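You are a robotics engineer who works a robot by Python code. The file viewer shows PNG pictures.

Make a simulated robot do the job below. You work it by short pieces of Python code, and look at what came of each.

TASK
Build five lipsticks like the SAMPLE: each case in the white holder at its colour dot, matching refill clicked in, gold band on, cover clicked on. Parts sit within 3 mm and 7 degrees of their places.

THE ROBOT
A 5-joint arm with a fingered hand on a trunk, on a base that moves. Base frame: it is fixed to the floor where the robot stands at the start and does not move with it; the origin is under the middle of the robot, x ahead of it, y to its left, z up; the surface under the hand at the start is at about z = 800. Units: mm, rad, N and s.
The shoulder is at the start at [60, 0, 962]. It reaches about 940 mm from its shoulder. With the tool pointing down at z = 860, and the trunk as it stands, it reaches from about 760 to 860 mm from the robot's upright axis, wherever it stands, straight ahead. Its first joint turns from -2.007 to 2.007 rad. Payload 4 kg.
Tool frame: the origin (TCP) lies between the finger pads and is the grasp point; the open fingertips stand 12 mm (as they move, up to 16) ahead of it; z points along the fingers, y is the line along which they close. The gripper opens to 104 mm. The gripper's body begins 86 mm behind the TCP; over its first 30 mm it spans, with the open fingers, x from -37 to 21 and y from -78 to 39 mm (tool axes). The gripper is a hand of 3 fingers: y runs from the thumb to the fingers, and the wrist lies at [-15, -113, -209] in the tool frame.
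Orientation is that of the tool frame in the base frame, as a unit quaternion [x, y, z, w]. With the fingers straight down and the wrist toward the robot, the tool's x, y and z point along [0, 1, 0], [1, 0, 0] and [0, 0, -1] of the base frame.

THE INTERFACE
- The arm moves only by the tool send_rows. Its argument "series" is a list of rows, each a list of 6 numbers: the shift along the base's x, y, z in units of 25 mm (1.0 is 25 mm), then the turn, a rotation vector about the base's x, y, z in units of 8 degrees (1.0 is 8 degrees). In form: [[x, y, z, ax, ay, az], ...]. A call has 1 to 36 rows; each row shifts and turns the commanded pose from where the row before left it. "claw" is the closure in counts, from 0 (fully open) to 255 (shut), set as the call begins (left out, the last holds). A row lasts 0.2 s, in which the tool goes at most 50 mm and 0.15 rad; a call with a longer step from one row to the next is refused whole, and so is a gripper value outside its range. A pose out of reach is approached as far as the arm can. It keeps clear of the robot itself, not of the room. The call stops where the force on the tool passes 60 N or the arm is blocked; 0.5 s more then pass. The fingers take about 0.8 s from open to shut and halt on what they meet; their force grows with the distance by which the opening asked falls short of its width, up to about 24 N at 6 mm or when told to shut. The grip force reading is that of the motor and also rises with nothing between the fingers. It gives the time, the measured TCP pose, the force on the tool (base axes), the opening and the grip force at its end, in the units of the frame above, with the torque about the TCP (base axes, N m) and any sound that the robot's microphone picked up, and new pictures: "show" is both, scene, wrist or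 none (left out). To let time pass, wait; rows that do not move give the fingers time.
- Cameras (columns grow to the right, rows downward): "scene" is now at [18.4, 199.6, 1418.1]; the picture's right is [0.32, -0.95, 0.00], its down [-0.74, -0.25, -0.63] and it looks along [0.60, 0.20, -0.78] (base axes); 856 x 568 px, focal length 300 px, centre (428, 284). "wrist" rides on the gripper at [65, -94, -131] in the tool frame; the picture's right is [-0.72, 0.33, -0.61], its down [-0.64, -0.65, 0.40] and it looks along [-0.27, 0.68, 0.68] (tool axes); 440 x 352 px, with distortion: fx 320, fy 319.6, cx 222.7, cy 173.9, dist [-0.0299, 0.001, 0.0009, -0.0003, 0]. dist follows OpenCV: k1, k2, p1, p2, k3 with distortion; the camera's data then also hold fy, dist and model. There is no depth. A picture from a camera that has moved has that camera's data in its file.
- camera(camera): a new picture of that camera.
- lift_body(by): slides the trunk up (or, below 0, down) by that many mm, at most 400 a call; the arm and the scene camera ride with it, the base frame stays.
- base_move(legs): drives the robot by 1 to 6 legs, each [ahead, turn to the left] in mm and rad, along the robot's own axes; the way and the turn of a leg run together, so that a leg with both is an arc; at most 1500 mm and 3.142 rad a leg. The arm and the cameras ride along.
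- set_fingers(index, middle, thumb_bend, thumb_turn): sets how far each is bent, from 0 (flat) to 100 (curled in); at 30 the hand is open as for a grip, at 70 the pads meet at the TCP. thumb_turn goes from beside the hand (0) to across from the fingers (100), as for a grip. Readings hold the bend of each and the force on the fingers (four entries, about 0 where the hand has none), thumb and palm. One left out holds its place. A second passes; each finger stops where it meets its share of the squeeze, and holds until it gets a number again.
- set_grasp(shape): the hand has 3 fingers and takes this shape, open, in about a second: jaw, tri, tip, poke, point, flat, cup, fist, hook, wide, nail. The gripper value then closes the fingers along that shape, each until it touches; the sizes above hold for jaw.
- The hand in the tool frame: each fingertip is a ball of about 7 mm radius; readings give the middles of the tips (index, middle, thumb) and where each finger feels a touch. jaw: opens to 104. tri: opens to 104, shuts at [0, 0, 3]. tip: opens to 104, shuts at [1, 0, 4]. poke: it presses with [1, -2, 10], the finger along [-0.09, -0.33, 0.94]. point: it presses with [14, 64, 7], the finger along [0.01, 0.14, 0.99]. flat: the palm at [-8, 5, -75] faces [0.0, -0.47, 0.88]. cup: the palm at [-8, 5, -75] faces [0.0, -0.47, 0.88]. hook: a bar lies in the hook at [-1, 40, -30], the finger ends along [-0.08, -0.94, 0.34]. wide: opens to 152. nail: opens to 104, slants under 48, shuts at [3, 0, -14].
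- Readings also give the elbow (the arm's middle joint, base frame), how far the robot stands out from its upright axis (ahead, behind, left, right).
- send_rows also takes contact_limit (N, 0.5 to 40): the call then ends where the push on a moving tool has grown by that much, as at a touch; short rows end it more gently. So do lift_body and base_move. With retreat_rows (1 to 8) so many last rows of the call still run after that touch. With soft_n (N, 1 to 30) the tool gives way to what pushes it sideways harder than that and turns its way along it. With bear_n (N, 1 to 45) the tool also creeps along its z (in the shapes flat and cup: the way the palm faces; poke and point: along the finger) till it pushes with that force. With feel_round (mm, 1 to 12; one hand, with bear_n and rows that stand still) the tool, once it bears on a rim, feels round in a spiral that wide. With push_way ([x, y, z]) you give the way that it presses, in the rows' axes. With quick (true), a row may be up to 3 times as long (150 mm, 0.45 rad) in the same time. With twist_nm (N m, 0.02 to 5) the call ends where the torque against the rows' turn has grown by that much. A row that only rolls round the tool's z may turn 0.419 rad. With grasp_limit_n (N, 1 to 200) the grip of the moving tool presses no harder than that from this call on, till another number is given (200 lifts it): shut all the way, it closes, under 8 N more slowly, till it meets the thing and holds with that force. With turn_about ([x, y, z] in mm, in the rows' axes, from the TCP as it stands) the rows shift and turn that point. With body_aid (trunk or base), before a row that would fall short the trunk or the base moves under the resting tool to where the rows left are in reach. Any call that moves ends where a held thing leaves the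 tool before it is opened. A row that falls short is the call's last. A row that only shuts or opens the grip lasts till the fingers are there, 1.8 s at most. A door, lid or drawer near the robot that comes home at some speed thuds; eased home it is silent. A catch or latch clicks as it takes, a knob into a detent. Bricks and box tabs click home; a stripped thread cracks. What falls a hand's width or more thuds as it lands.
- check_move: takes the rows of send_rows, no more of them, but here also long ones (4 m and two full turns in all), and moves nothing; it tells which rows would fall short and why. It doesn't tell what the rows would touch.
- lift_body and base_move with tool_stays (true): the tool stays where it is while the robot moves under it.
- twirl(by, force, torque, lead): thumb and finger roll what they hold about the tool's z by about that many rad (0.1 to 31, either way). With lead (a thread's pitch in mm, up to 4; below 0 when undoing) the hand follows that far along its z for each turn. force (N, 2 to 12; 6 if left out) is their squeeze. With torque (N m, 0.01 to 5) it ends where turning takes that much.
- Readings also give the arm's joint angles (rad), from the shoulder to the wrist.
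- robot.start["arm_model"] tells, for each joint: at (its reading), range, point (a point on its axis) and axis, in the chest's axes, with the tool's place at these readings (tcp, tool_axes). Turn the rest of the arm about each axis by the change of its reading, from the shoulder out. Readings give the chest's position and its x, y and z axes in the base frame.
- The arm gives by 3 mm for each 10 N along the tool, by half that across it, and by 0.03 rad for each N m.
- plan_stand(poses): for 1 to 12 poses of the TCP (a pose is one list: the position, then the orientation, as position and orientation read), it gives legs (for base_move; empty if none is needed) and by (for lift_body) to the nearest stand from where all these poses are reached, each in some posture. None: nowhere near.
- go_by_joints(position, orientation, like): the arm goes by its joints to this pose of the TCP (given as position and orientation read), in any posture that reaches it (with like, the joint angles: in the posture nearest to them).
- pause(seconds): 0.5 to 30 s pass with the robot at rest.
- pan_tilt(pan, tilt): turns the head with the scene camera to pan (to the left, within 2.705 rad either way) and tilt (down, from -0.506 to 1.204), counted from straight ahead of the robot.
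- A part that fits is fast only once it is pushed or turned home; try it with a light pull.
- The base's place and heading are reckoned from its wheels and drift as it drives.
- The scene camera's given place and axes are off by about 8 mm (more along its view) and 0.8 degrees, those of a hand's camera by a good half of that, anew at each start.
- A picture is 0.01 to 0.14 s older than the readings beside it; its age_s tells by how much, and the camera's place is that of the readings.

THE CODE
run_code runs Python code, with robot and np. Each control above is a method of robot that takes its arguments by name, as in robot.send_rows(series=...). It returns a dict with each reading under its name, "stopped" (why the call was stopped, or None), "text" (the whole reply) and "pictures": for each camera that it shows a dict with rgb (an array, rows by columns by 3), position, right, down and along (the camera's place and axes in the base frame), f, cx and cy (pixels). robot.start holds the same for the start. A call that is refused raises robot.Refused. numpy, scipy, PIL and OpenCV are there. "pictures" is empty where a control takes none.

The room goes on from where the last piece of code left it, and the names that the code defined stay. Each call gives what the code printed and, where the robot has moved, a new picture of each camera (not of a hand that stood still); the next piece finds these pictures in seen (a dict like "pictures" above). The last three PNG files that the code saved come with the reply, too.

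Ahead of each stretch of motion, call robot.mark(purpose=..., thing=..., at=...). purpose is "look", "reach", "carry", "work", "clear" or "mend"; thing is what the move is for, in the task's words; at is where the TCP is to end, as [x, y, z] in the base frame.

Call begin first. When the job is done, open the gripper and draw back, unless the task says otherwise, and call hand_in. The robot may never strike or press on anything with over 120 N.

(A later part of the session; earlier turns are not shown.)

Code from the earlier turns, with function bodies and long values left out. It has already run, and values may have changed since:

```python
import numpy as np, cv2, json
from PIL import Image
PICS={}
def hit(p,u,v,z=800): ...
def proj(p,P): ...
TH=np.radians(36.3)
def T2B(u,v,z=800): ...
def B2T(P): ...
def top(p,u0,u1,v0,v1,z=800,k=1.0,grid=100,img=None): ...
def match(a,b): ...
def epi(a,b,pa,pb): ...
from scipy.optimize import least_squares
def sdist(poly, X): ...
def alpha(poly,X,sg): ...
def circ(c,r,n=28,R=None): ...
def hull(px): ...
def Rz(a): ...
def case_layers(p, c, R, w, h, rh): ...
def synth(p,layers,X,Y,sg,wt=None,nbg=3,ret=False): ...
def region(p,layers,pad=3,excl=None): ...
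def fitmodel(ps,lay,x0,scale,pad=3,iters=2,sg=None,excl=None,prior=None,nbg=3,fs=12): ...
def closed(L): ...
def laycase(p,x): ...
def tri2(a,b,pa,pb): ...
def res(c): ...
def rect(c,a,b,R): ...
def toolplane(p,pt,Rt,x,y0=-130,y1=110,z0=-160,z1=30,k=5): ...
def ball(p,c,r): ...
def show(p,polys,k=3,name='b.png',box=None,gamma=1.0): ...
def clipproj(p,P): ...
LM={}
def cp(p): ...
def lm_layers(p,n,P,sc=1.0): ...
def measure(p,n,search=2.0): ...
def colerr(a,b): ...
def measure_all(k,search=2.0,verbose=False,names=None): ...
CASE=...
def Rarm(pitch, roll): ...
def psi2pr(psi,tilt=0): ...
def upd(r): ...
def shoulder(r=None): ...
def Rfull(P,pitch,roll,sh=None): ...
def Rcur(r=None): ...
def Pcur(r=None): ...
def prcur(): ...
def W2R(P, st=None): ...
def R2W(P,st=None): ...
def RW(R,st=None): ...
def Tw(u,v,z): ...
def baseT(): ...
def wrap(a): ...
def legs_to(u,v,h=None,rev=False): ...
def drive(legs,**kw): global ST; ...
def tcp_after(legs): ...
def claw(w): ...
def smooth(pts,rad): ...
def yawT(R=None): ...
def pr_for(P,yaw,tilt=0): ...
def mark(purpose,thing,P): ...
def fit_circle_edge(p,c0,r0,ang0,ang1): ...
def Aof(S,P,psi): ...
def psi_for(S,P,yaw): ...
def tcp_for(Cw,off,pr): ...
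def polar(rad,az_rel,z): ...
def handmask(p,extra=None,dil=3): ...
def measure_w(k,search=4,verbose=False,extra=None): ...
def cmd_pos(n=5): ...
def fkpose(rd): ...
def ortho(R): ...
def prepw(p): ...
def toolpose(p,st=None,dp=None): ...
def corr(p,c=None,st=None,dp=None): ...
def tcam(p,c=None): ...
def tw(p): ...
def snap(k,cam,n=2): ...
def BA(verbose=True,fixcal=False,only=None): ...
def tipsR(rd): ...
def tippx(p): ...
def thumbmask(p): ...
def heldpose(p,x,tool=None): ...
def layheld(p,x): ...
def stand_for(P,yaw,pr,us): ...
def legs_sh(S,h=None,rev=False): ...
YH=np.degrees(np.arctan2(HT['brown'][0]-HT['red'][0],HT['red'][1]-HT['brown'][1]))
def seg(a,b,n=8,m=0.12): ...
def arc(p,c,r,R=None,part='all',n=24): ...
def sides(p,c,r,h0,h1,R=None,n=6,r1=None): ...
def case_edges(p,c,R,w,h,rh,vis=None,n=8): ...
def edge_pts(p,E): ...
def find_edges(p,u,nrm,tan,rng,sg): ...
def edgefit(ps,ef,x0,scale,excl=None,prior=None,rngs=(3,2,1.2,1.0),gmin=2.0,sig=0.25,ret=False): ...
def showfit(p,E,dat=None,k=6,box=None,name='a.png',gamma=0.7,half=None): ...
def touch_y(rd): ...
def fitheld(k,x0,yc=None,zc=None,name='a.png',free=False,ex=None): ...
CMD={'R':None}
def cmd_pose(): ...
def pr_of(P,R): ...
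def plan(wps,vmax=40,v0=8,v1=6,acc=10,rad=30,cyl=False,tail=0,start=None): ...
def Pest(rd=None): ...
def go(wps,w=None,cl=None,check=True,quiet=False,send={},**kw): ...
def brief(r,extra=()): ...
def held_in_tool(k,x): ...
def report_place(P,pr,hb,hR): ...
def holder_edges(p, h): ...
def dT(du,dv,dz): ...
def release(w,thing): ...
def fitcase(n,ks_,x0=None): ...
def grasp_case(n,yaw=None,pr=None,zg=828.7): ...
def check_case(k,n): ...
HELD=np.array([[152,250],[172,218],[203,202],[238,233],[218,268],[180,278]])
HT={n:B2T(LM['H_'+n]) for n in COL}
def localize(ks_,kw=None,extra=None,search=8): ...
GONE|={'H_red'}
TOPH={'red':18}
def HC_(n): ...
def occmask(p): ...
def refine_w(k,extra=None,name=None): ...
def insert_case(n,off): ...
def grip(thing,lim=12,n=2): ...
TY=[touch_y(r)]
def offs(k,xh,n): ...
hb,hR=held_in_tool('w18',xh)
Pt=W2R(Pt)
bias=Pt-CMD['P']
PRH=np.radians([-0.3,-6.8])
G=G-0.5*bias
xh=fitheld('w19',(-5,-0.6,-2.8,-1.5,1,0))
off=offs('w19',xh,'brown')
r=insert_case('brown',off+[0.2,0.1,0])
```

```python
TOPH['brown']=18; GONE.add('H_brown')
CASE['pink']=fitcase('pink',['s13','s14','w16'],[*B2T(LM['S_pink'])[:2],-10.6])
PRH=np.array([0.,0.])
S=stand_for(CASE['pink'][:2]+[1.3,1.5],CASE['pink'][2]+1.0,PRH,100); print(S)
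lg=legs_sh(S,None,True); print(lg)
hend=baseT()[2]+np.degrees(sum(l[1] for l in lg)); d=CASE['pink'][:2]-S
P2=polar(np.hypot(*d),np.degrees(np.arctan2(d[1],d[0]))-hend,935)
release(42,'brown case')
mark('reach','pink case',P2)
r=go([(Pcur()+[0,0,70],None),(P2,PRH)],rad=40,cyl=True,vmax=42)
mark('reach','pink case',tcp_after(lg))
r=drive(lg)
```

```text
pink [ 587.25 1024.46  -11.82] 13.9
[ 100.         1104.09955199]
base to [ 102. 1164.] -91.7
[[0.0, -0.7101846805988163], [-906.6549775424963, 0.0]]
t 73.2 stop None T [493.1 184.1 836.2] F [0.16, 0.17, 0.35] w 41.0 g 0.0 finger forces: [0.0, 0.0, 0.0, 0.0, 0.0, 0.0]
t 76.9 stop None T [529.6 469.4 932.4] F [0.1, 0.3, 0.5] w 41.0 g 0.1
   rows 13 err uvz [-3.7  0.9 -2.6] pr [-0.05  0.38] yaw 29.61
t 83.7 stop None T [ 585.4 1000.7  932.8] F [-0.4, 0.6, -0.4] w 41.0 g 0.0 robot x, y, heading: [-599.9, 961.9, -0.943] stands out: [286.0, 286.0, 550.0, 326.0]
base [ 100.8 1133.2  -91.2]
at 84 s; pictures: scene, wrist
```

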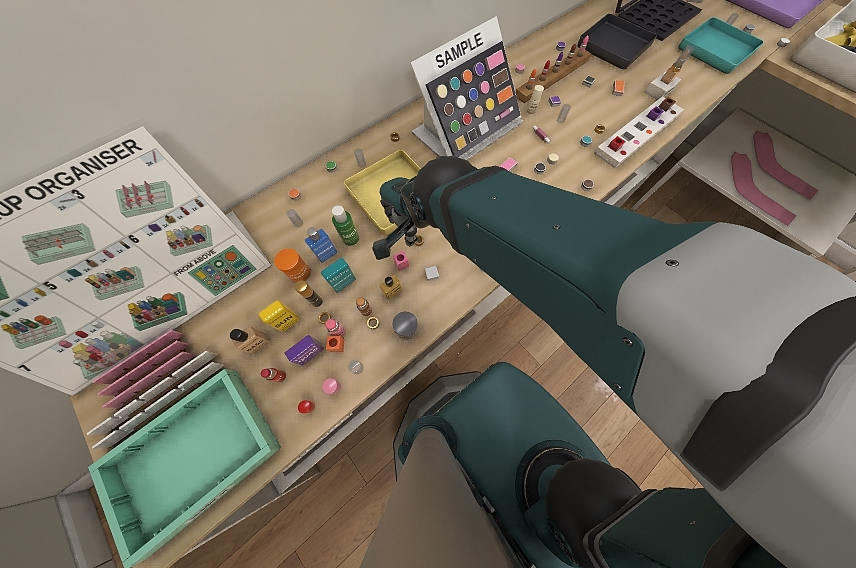

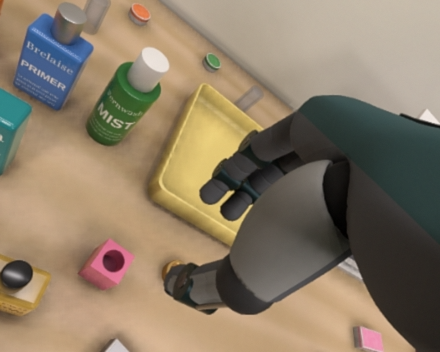

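```python
snap('s15','scene',4); snap('w20','wrist',4)
p=cp(PICS['s15'])
for n,px in [('S_pink',(402,259)),('P_green',(331,165.5)),('P_orange',(294.5,193.5)),('P_brown',(588,183))]: print(n,(B2T(hit(p,*px,LM[n][2]))-B2T(LM[n])).round(1))
localize('s15','w20',None,search=10)
show(cp(PICS['s15']),[],k=7,box=(220,190,430,420),name='b.png')
```

```text
S_pink [-6.6 -9.9  0. ]
P_green [-3.9 -5.1  0. ]
P_orange [-5.1 -6.   0. ]
P_brown [  5.2 -10.7   0. ]
scene [-0.1   0.4  -8.85  0.9  -0.27 -0.32] wrist [ 4.85  1.03 -6.32 -0.36  0.6   0.05] sd [0.34 0.34 0.48 0.06 0.06 0.05]
stand 4 [ 1.23 23.8  -1.4 ] [0.53 1.01 0.02]
{'s15': (18, 0.08), 'w20': (3, 0.11, [0.4, -0.0, 0.2])}
z pans 813.24 z holder 822.14 z sockets 831.86
base [ 102.4 1147.8  -91.8] shoulder [ 100.6 1087.8  961.9]
at 84 s; pictures: b.png
```

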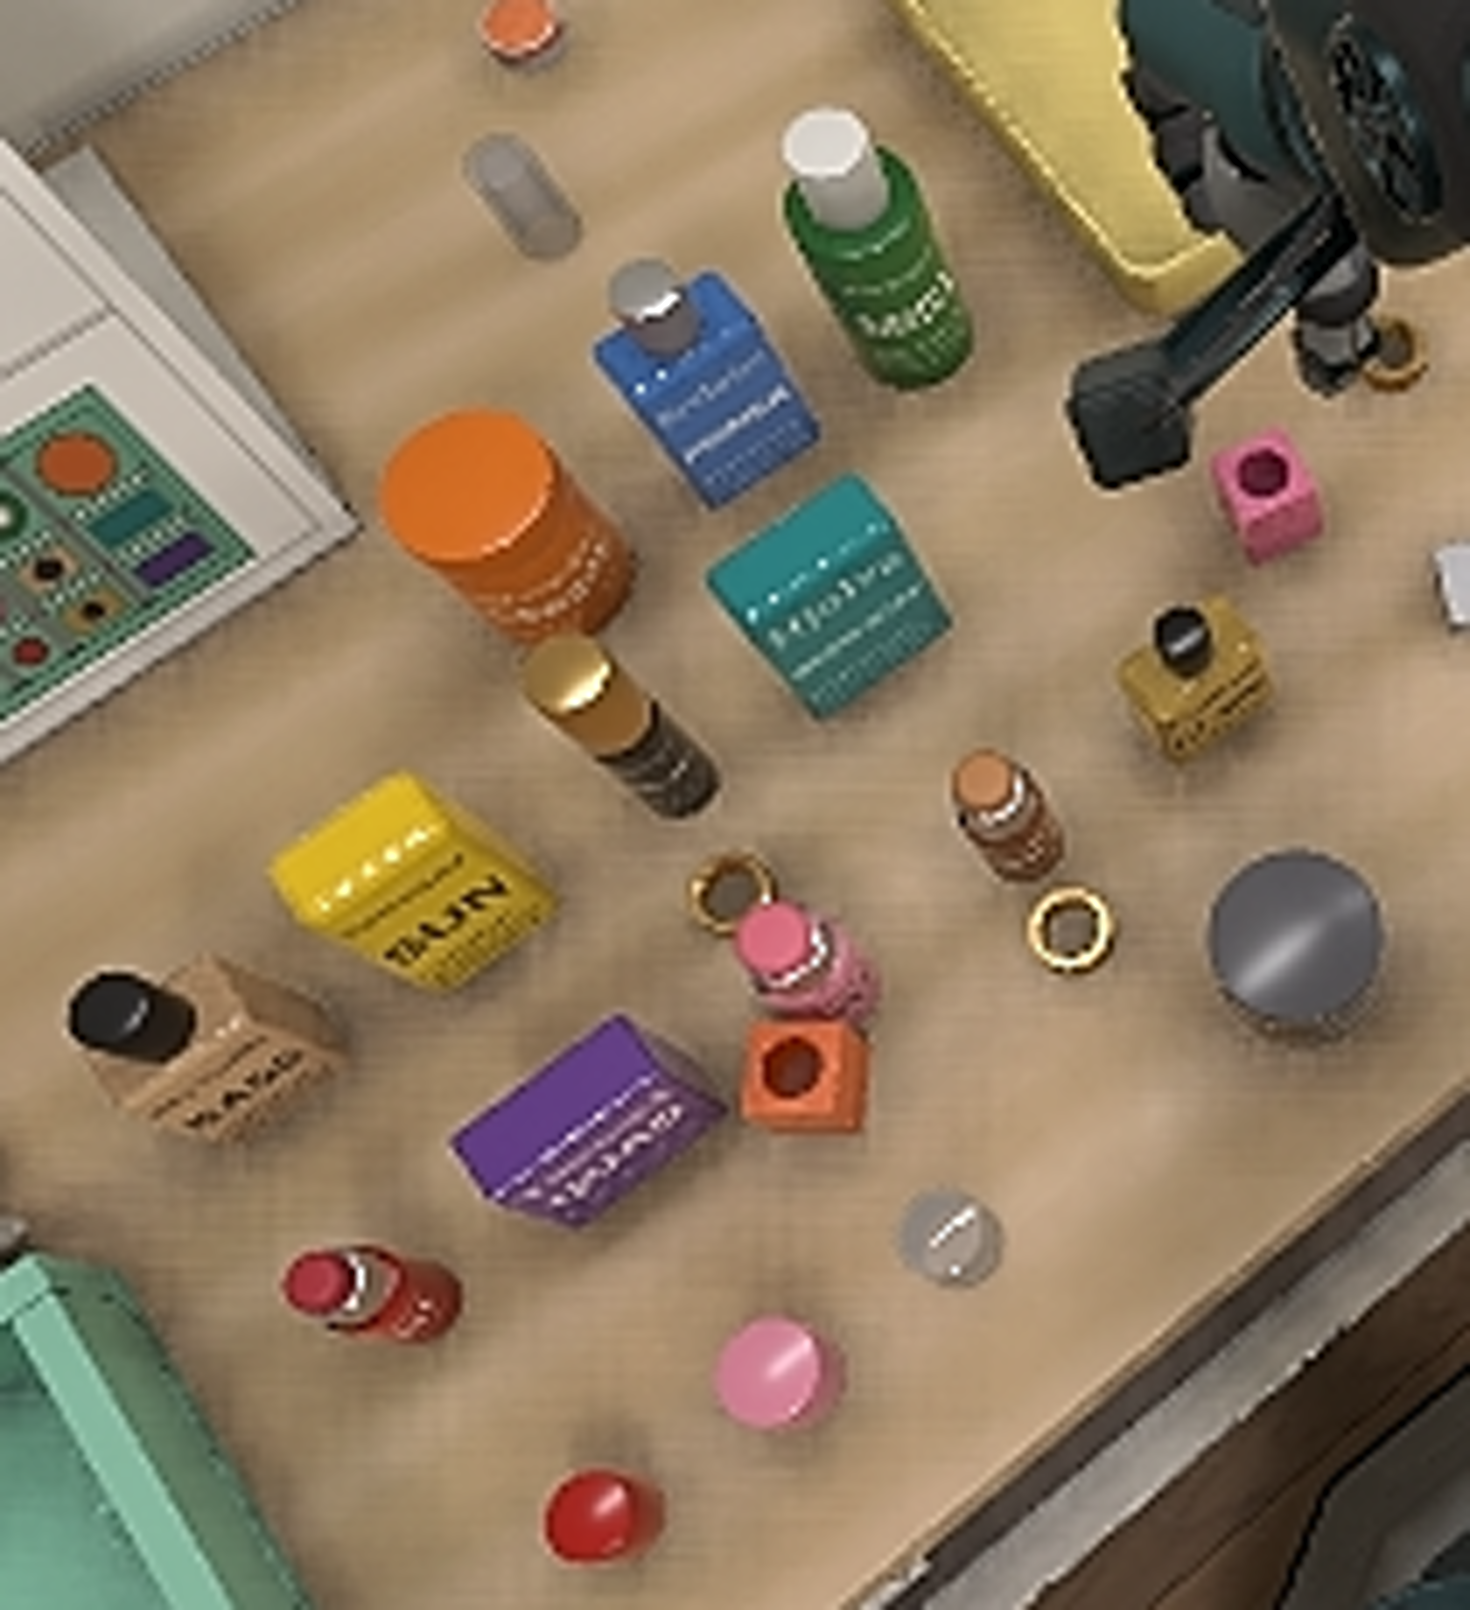

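```python
CASE['pink']=fitcase('pink',['s15','w20'],[*B2T(LM['S_pink'])[:2],-11.3])
G,PRH=grasp_case('pink',yaw=CASE['pink'][2]-1.5); print(B2T(R2W(G)),np.degrees(PRH))
mark('reach','pink case',G)
r=go([(G+[0,0,45],PRH),(G,PRH)],rad=25,vmax=30,v1=3,acc=8)
snap('w21','wrist',3); snap('s16','scene',4); measure_all('s16',2); measure_w('w21',4,False,HELD); BA(False)
x,tt=check_case('w21','pink')
```

```text
pink [ 586.28 1024.26  -11.54] 9.7
[ 588.99132241 1025.73360637  828.73140116] [0.00966018 1.51746647]
t 85.6 stop None T [ 589.  1026.9  829.2] F [-0.1, -0.4, 0.1] w 41.0 g 0.1
   rows 7 err uvz [0.  1.2 0.5] pr [0.03 1.91] yaw -10.47
pink [ 586.68 1024.8   -10.9 ] n 69 0.26 top in tool [-2.12 -1.92 -2.18] rel yaw -0.4
at 86 s; pictures: scene, wrist, a.png
```

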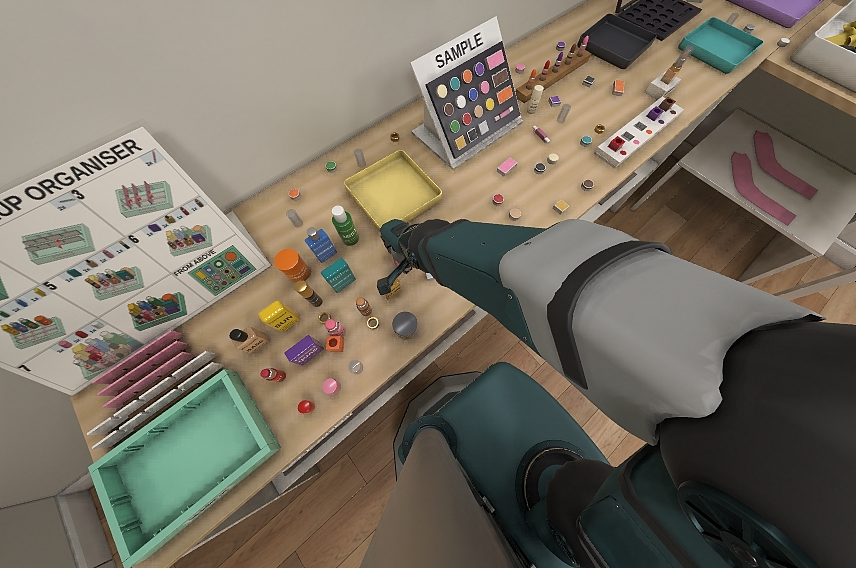

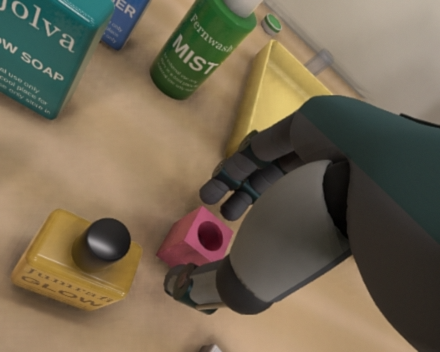

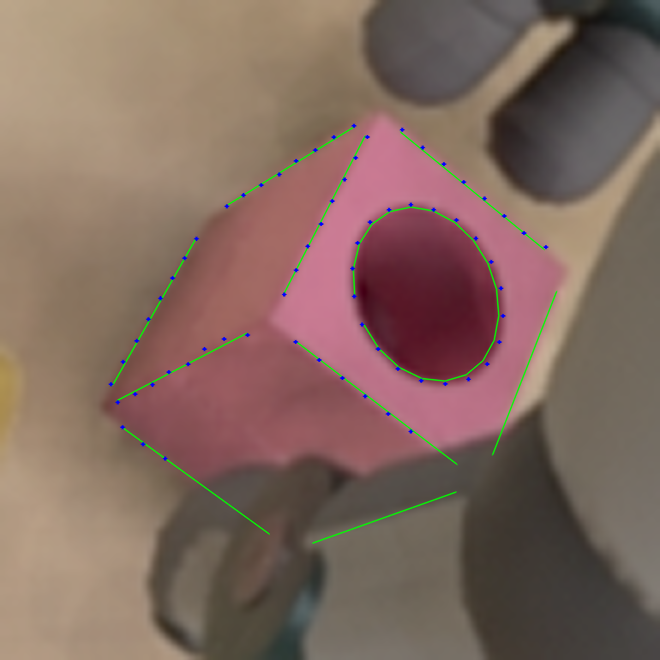

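```python
r=grip('pink case'); GONE.add('S_pink'); TY=[touch_y(r)]
assert min(r['finger forces'][:2])>0.5
b=baseT(); L=745; us=b[0]+(L+60)*np.cos(np.radians(b[2]))
P2=polar(493-us,-1.5-b[2],890)
mark('carry','pink case',P2)
r=go([(Pcur()+[0,0,58],None),(P2,PRH)],rad=28,cyl=True,vmax=30); TY.append(touch_y(r))
snap('w22','wrist',3); xh=fitheld('w22',(-2,np.mean(TY),tt[2],0,0,-1)); snap('s17','scene',3)
S=stand_for(HT['pink']+[1,1.5,0],YH-xh[5],PRH,us); print(S)
L=(B2T(R2W(shoulder()))[1]-S[1])/abs(np.sin(np.radians(b[2])))*1.005
lg=[[float(L),0.]]; print(lg,B2T(R2W(tcp_after(lg))))
mark('carry','pink case',tcp_after(lg))
r=drive(lg); TY.append(touch_y(r))
```

```text
t 87.1 stop None T [ 589.3 1026.9  829.3] F [-0.08, -0.1, 0.5] w 17.5 g 12.3 finger forces: [9.7, 3.3, 0.0, 0.1, 13.0, 0.0] fingertips: [[6.0, 12.9, 5.4], [-11.0, 14.9, 3.7], [-1.0, -21.0, 2.5]]
   > touch: [[6.2, 9.1, 4.8], [-11.4, 10.0, 4.4], [0.1, -15.9, 2.9]]
t 89.0 stop None T [ 514.8 1078.1  889.9] F [0.7, 0.7, 0.1] w 17.0 g 12.4
   > touch: [[6.7, 8.5, 4.7], [-10.6, 10.0, 3.8], [0.8, -15.9, 2.5]]
   rows 8 err uvz [-1.2  1.4 -0.1] pr [0.33 1.82] yaw -4.93
held [-2.26 -3.28 -2.35 -0.12  1.67  2.12 24.61 31.61] n 57 rms 0.18
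[ 77.35516494 336.44862663]
[[755.3115532182354, 0.0]] [492.01086953 323.68691961 890.4       ]
t 93.2 stop None T [495.8 327.6 890.9] F [0.1, 0.1, -0.7] w 16.9 g 11.3 robot x, y, heading: [-152.8, 349.8, -0.931] stands out: [286.0, 286.0, 468.0, 326.0]
   > touch: [[6.1, 8.6, 5.3], [-11.5, 10.4, 3.8], [0.3, -16.3, 3.1]]
base [ 83.5 391.9 -91.2]
at 93 s; pictures: scene, wrist, a.png
```

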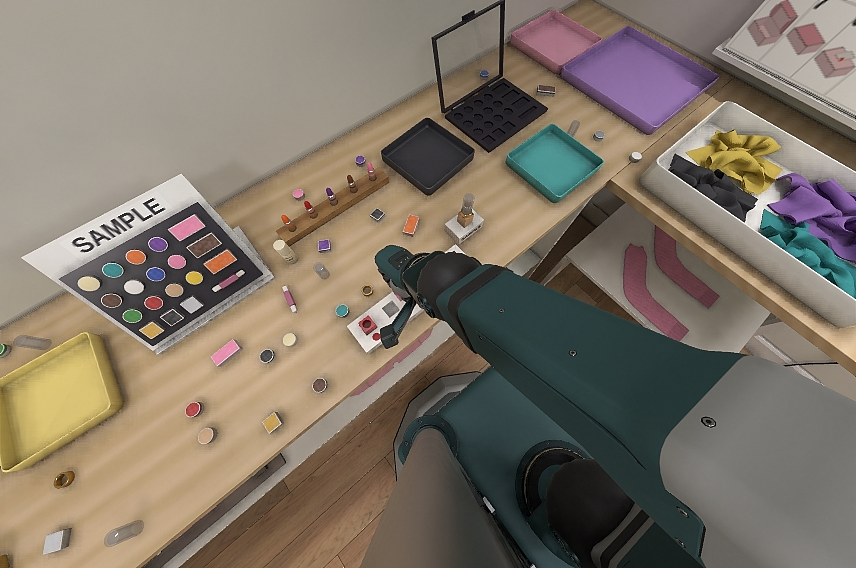

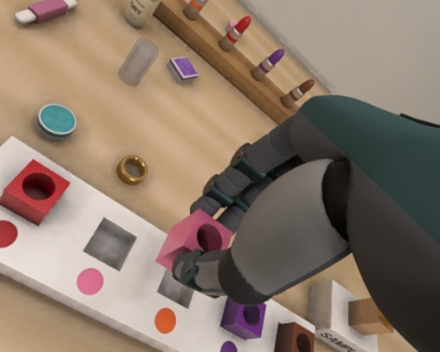

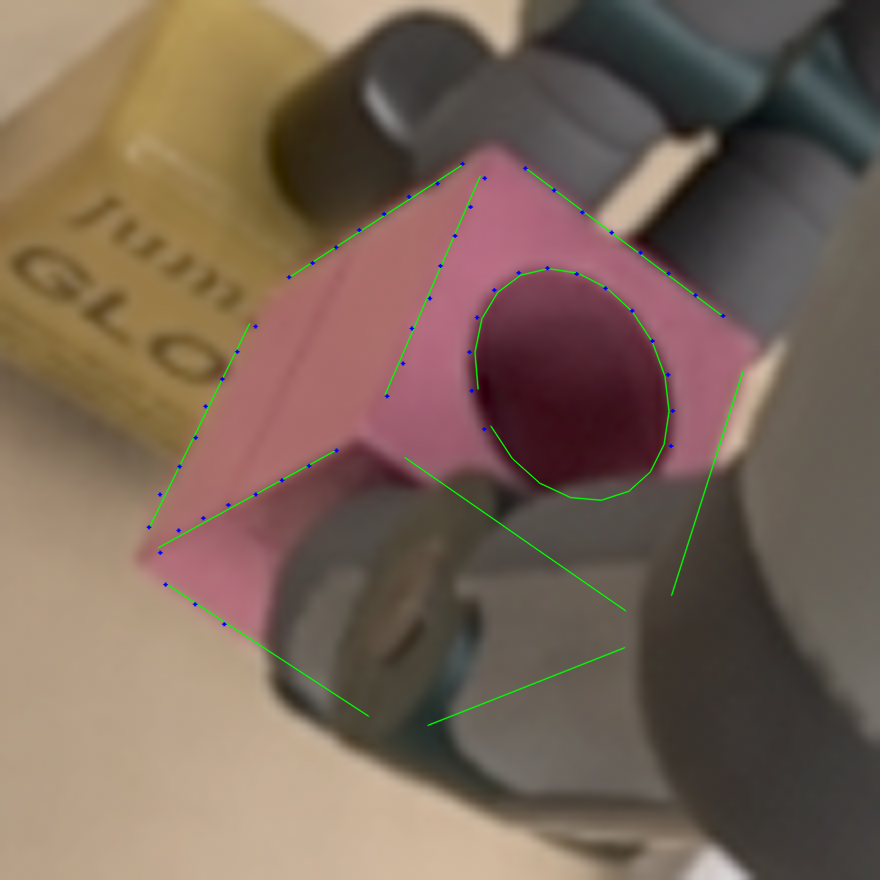

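```python
snap('s18','scene',3); snap('w23','wrist',4)
localize('s18','w23',HELD,search=10); refine_w('w23',HELD); print(TY)
xh=fitheld('w23',(-2,np.mean(TY),-2.4,0,0,2),name=None); hb,hR=held_in_tool('w23',xh)
def best_pr(C,hb,hR,wy=1.0,wl=0.7,pr0=None):
    def f(pr):
        P=tcp_for(C,hb,pr); R=Rz(-TH)@RW(Rfull(P,*pr)[0])@hR
        y=np.degrees(np.arctan2(R[1,0],R[0,0]))-YH
        return np.r_[wy*((y+45)%90-45),wl*np.degrees(R[:2,2]),np.degrees(pr-pr0)*0.3]
    return least_squares(f,pr0).x
PRH=best_pr(HC_('pink'),hb,hR,pr0=PRH); print(np.degrees(PRH))
G=tcp_for(HC_('pink')+[0,0,3.5],hb,PRH); report_place(G,PRH,hb,hR)
mark('carry','pink case',G-[0,0,17])
r=go([(G+[0,0,22],PRH),(G,PRH)],vmax=18,v1=2,acc=4,rad=12); TY.append(touch_y(r))
snap('w24','wrist',4); refine_w('w24',HELD)
xh=fitheld('w24',(xh[0],np.mean(TY),-2.4,*xh[3:6])); off=offs('w24',xh,'pink')
```

```text
scene [-0.08  0.41 -8.84  0.9  -0.27 -0.32] wrist [ 4.94  1.2  -6.11 -0.34  0.59  0.07] sd [0.33 0.32 0.46 0.05 0.06 0.05]
stand 5 [-10.35   6.36  -1.62] [0.21 0.38 0.03]
{'s18': (13, 0.08), 'w23': (4, 0.09, [0.6, -0.4, -0.1])}
z pans 813.05 z holder 821.99 z sockets 831.73
base [ 82.3 384.4 -91.4] shoulder [ 80.9 324.5 962.1]
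dp [ 0.89 -0.24 -0.81 -0.    0.01  0.05] n 127 med 0.09
[np.float64(-3.175), np.float64(-3.325), np.float64(-3.4000000000000004)]
held [-2.52 -3.39 -2.41 -0.66  1.55  2.52 24.59 31.61] n 55 rms 0.11
[1.46704092 3.5939199 ]
part yaw 0.78 axis lean u,v deg [ 0.28 -0.44]
t 95.4 stop None T [494.8 350.  854.7] F [-0.5, -0.4, -0.5] w 16.9 g 11.9
   > touch: [[6.0, 9.1, 5.1], [-11.1, 9.5, 2.8], [0.5, -16.4, 2.5]]
   rows 7 err uvz [0.2 0.3 0.3] pr [1.43 3.29] yaw -1.43
dp [-1.04  0.19 -0.66 -0.    0.03  0.04] n 107 med 0.08
held [-2.37 -3.48 -2.46  0.03  0.26  2.54 24.61 31.62] n 55 rms 0.12
bottom - pocket [-0.65  0.76  2.8 ] lean [ 0.26 -0.03] yaw 1.07
at 95 s; pictures: scene, wrist, a.png
```

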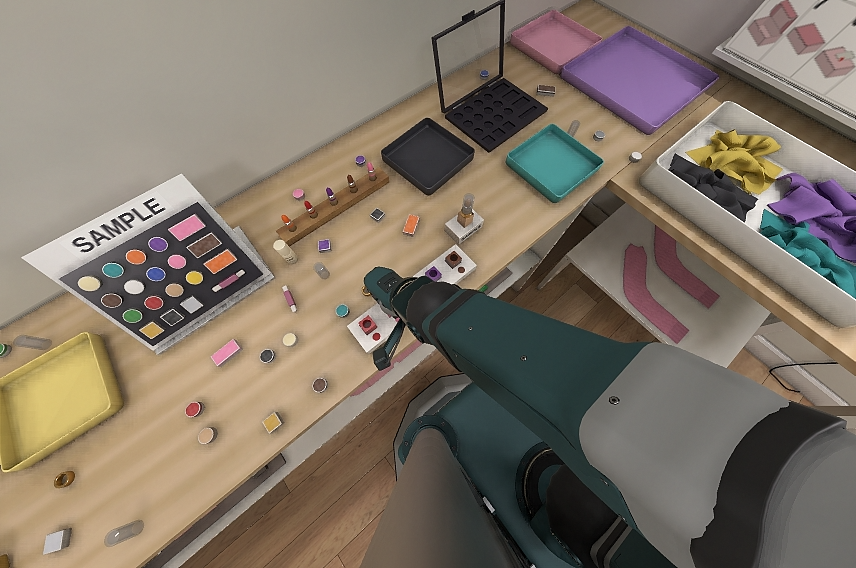

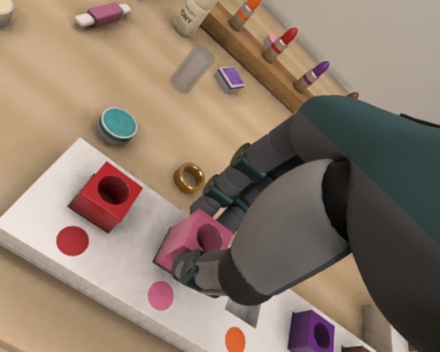

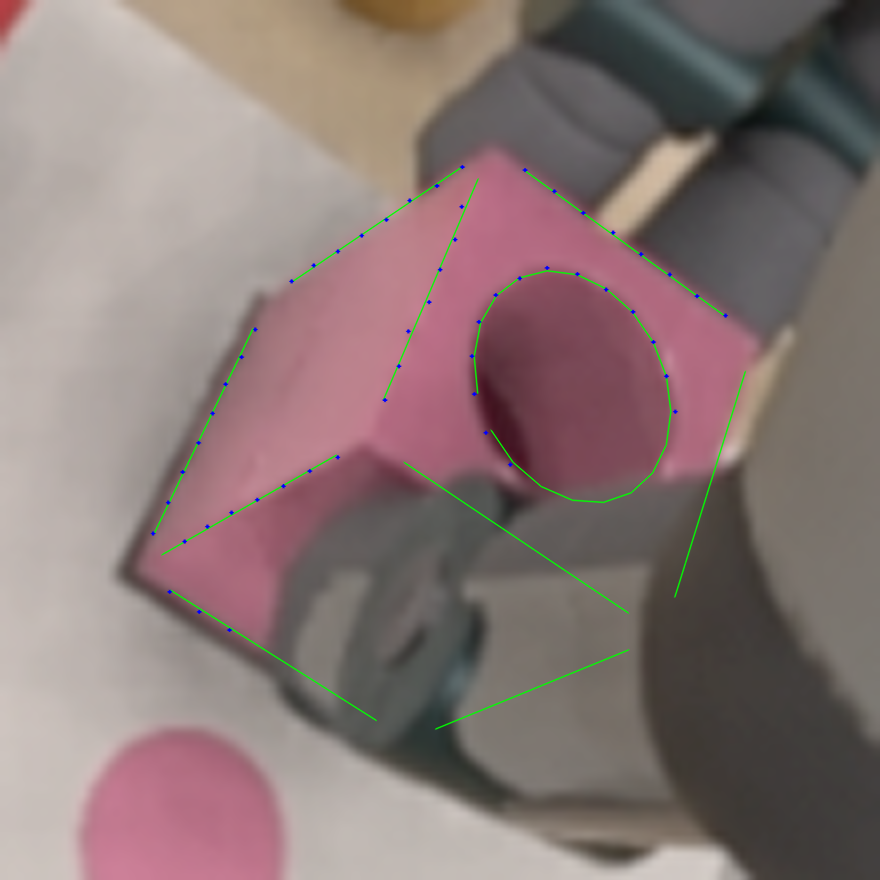

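```python
r=insert_case('pink',off)
Image.fromarray(top(cp(PICS['s16']),420,780,1030,1420,z=800,k=3.6,grid=20)).save('a.png')
Image.fromarray(top(cp(PICS['s13']),420,780,1030,1420,z=800,k=3.6,grid=20)).save('b.png')
print(B2T(cp(PICS['s16'])['position']),B2T(cp(PICS['s13'])['position']))
```

```text
t 97.5 stop stopped in row 6: the force on the tool changed by as much as was asked; the commanded pose now lies on the row's line, as far along as the tool got T [495.8 349.6 837.7] F [1.2, 0.4, 1.1] w 16.9 g 12.0
   > touch: [[6.4, 9.3, 4.3], [-10.6, 10.4, 4.4], [0.5, -15.7, 2.8]]
   > stopped in row 6: the force on the tool changed by as much as was asked; the commanded pose now lies on the row's line, as far along as the tool got
   rows 6 err uvz [0.5 0.7 1.8] pr [1.52 3.2 ] yaw -1.43
depth 14.3
[ 320.94202123 1166.10834408 1403.89318208] [ 226.38891     413.87639457 1403.89300361]
at 98 s; pictures: scene, wrist, a.png, b.png
```

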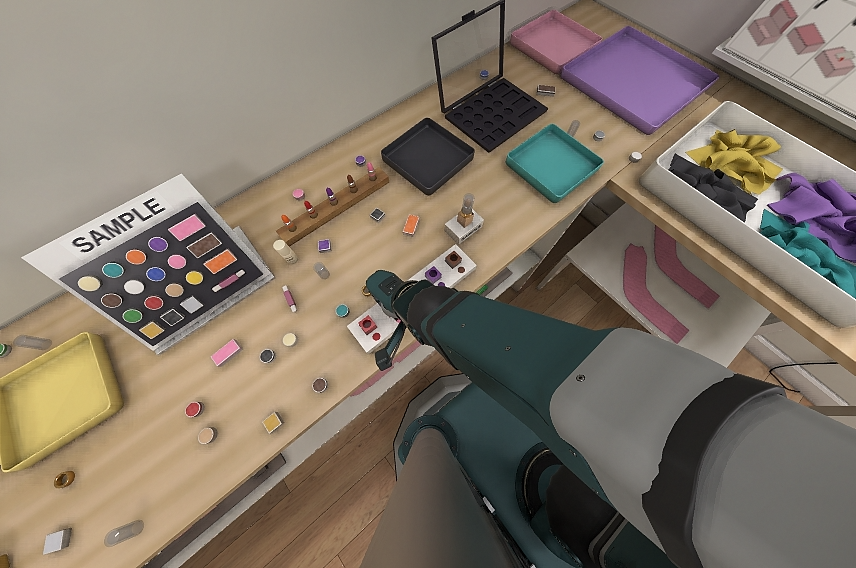

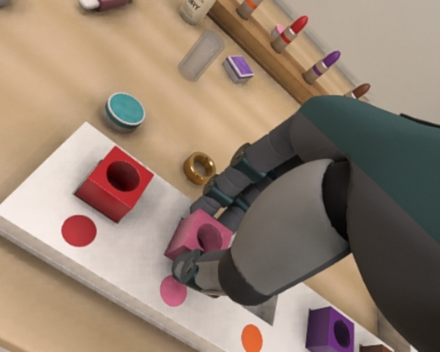

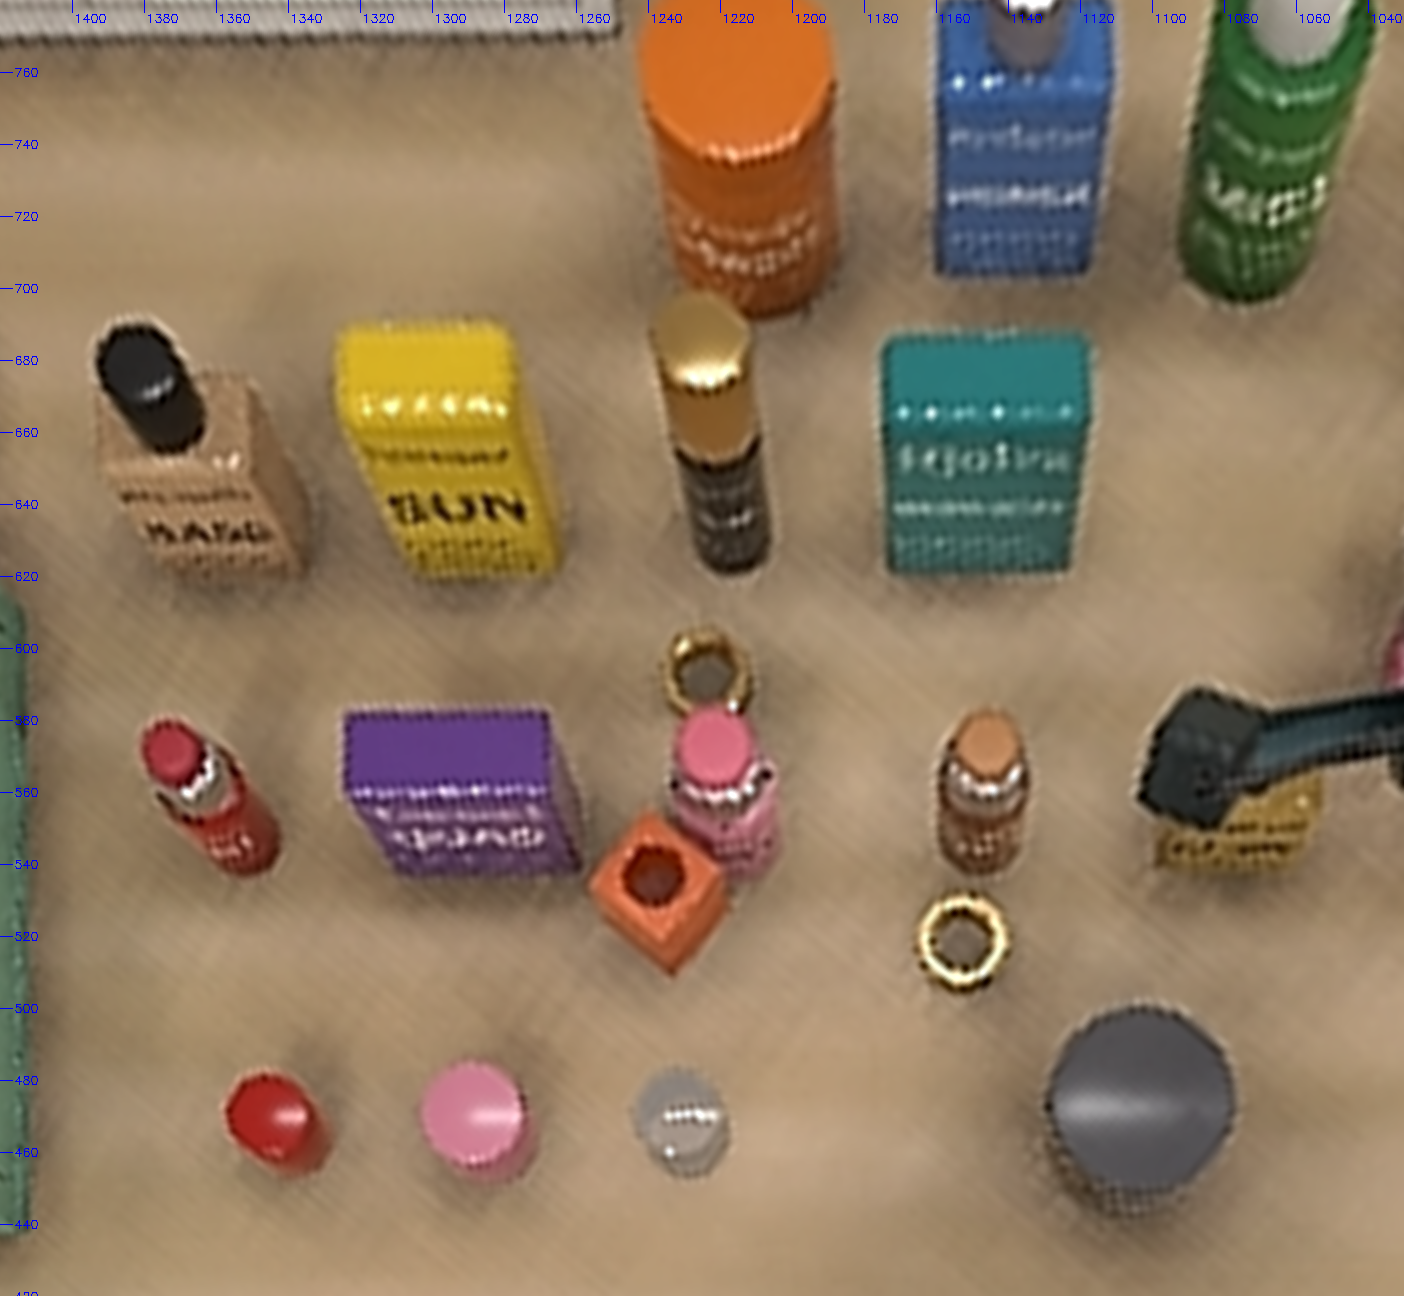

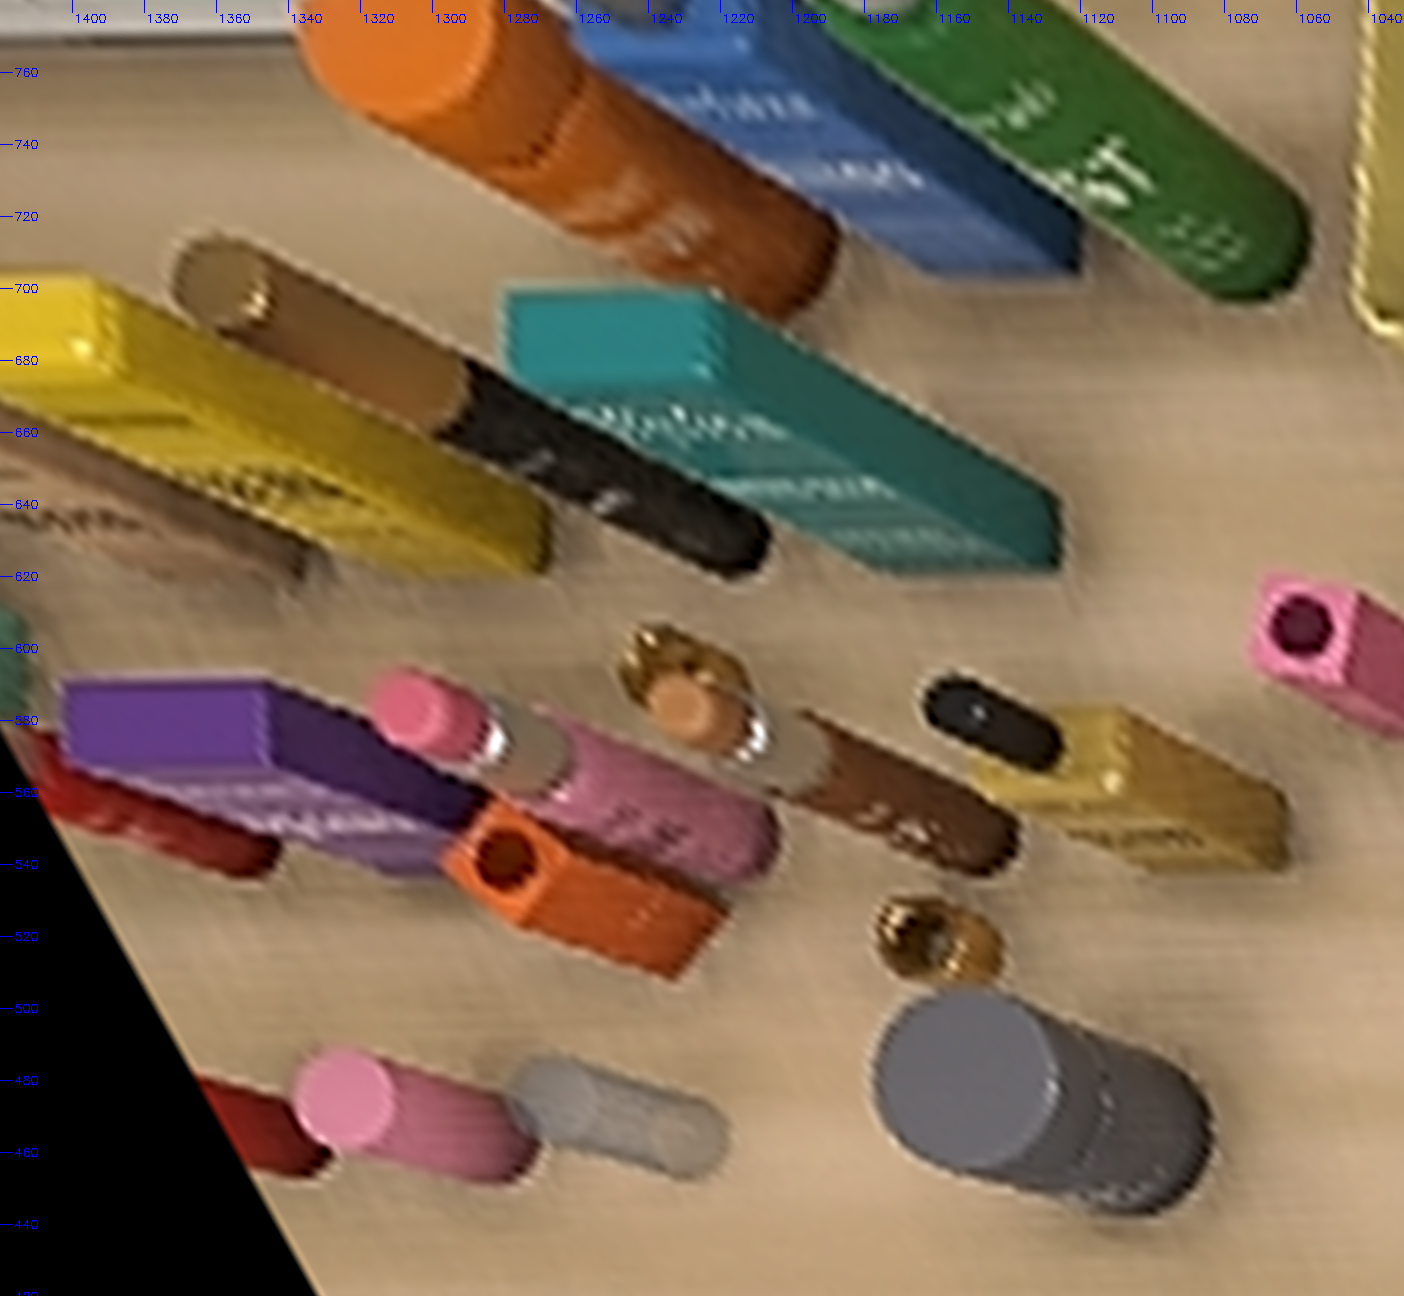

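```python
TOPH['pink']=18; GONE.add('H_pink')
OB={ # obstacles in table frame: cyl (u,v,r,h) / box (u0,u1,v0,v1,h)
'pinkstick':[(548,1217,13.5,36),(548,1217,11.5,51),(548,1217,10,60)],'tanstick':[(548,1148,11.5,36),(548,1148,10,51),(548,1148,8,61)],
'quad':[(537,557,1259,1311,56)],'mascara':[(631,1217,10.5,90)],'teal':[(621,645,1124,1175,72)],'sun':[(621,645,1266,1308,74)],
'base':[(621,645,1335,1372,55),(633,1353,9,78)],'polish':[(538,560,1062,1100,36),(549,1081,7,60)],'jar':[(466,1106,23,38)],
'clearcap':[(465,1229,11.5,27)],'pinkcap':[(465,1284,13.5,27)],'redcap':[(465,1340,11,27)],'redstick':[(548,1353,10,65)],
'cream':[(714,1210,23,68)],'primer':[(703,728,1119,1161,60),(715,1140,9,85)],'mist':[(714,1074,18,75),(714,1074,11,102)],'ivory':[(727,443,13,80)]}
def ob_polys(p,names=None):
    out=[]
    for n,L in OB.items():
        if names and n not in names: continue
        for o in L:
            if len(o)==4: B=circ(T2B(float(o[0]),float(o[1])),o[2]); h=o[3]
            else: B=T2B(np.array([o[0],o[1],o[1],o[0]],float),np.array([o[2],o[2],o[3],o[3]],float)); h=o[4]
            if ((B+[0,0,h]-p['position'])@p['along']).min()<30: continue
            out+=[proj(p,B+[0,0,h]),hull(proj(p,np.vstack([B,B+[0,0,h]])))]
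    return out
p=cp(PICS['s13']); show(p,ob_polys(p),k=7,box=(0,130,200,310),name='a.png')
p=cp(PICS['s17']); show(p,ob_polys(p),k=6,box=(220,190,430,420),name='b.png')
CASE['orange']=fitcase('orange',['s15','s16'],[*B2T(LM['S_orange'])[:2],-37])
PRH=np.array([0.,0.])
P2=polar(410,100,925)
release(42,'pink case')
mark('reach','orange case',P2)
r=go([(Pcur()+[0,0,60],None),(P2,PRH)],rad=35,cyl=True,vmax=36)
b=baseT(); lg=[[-378.,0.],[0.,float(np.radians(-55-b[2]))]]
mark('reach','orange case',tcp_after(lg))
r=drive(lg)
```

```text
orange [ 525.35 1234.61  -38.91] 16.6
t 98.8 stop None T [495.7 349.5 837. ] F [0.12, -0.02, 0.48] w 41.6 g 0.0 finger forces: [0.0, 0.0, 0.0, 0.0, 0.0, 0.1]
t 100.8 stop None T [487.4 386.5 926.1] F [-0.1, -0.3, 0.0] w 41.7 g 0.1
   rows 7 err uvz [1.2 0.8 1.1] pr [0.11 0.13] yaw 6.44
t 105.0 stop None T [ 415.7 1011.6  925.2] F [0.0, -0.1, 0.5] w 41.7 g 0.0 robot x, y, heading: [-379.1, 660.0, -0.297] stands out: [286.0, 286.0, 471.0, 326.0]
base [ 91.  768.9 -54.9]
at 105 s; pictures: scene, wrist, a.png, b.png
```

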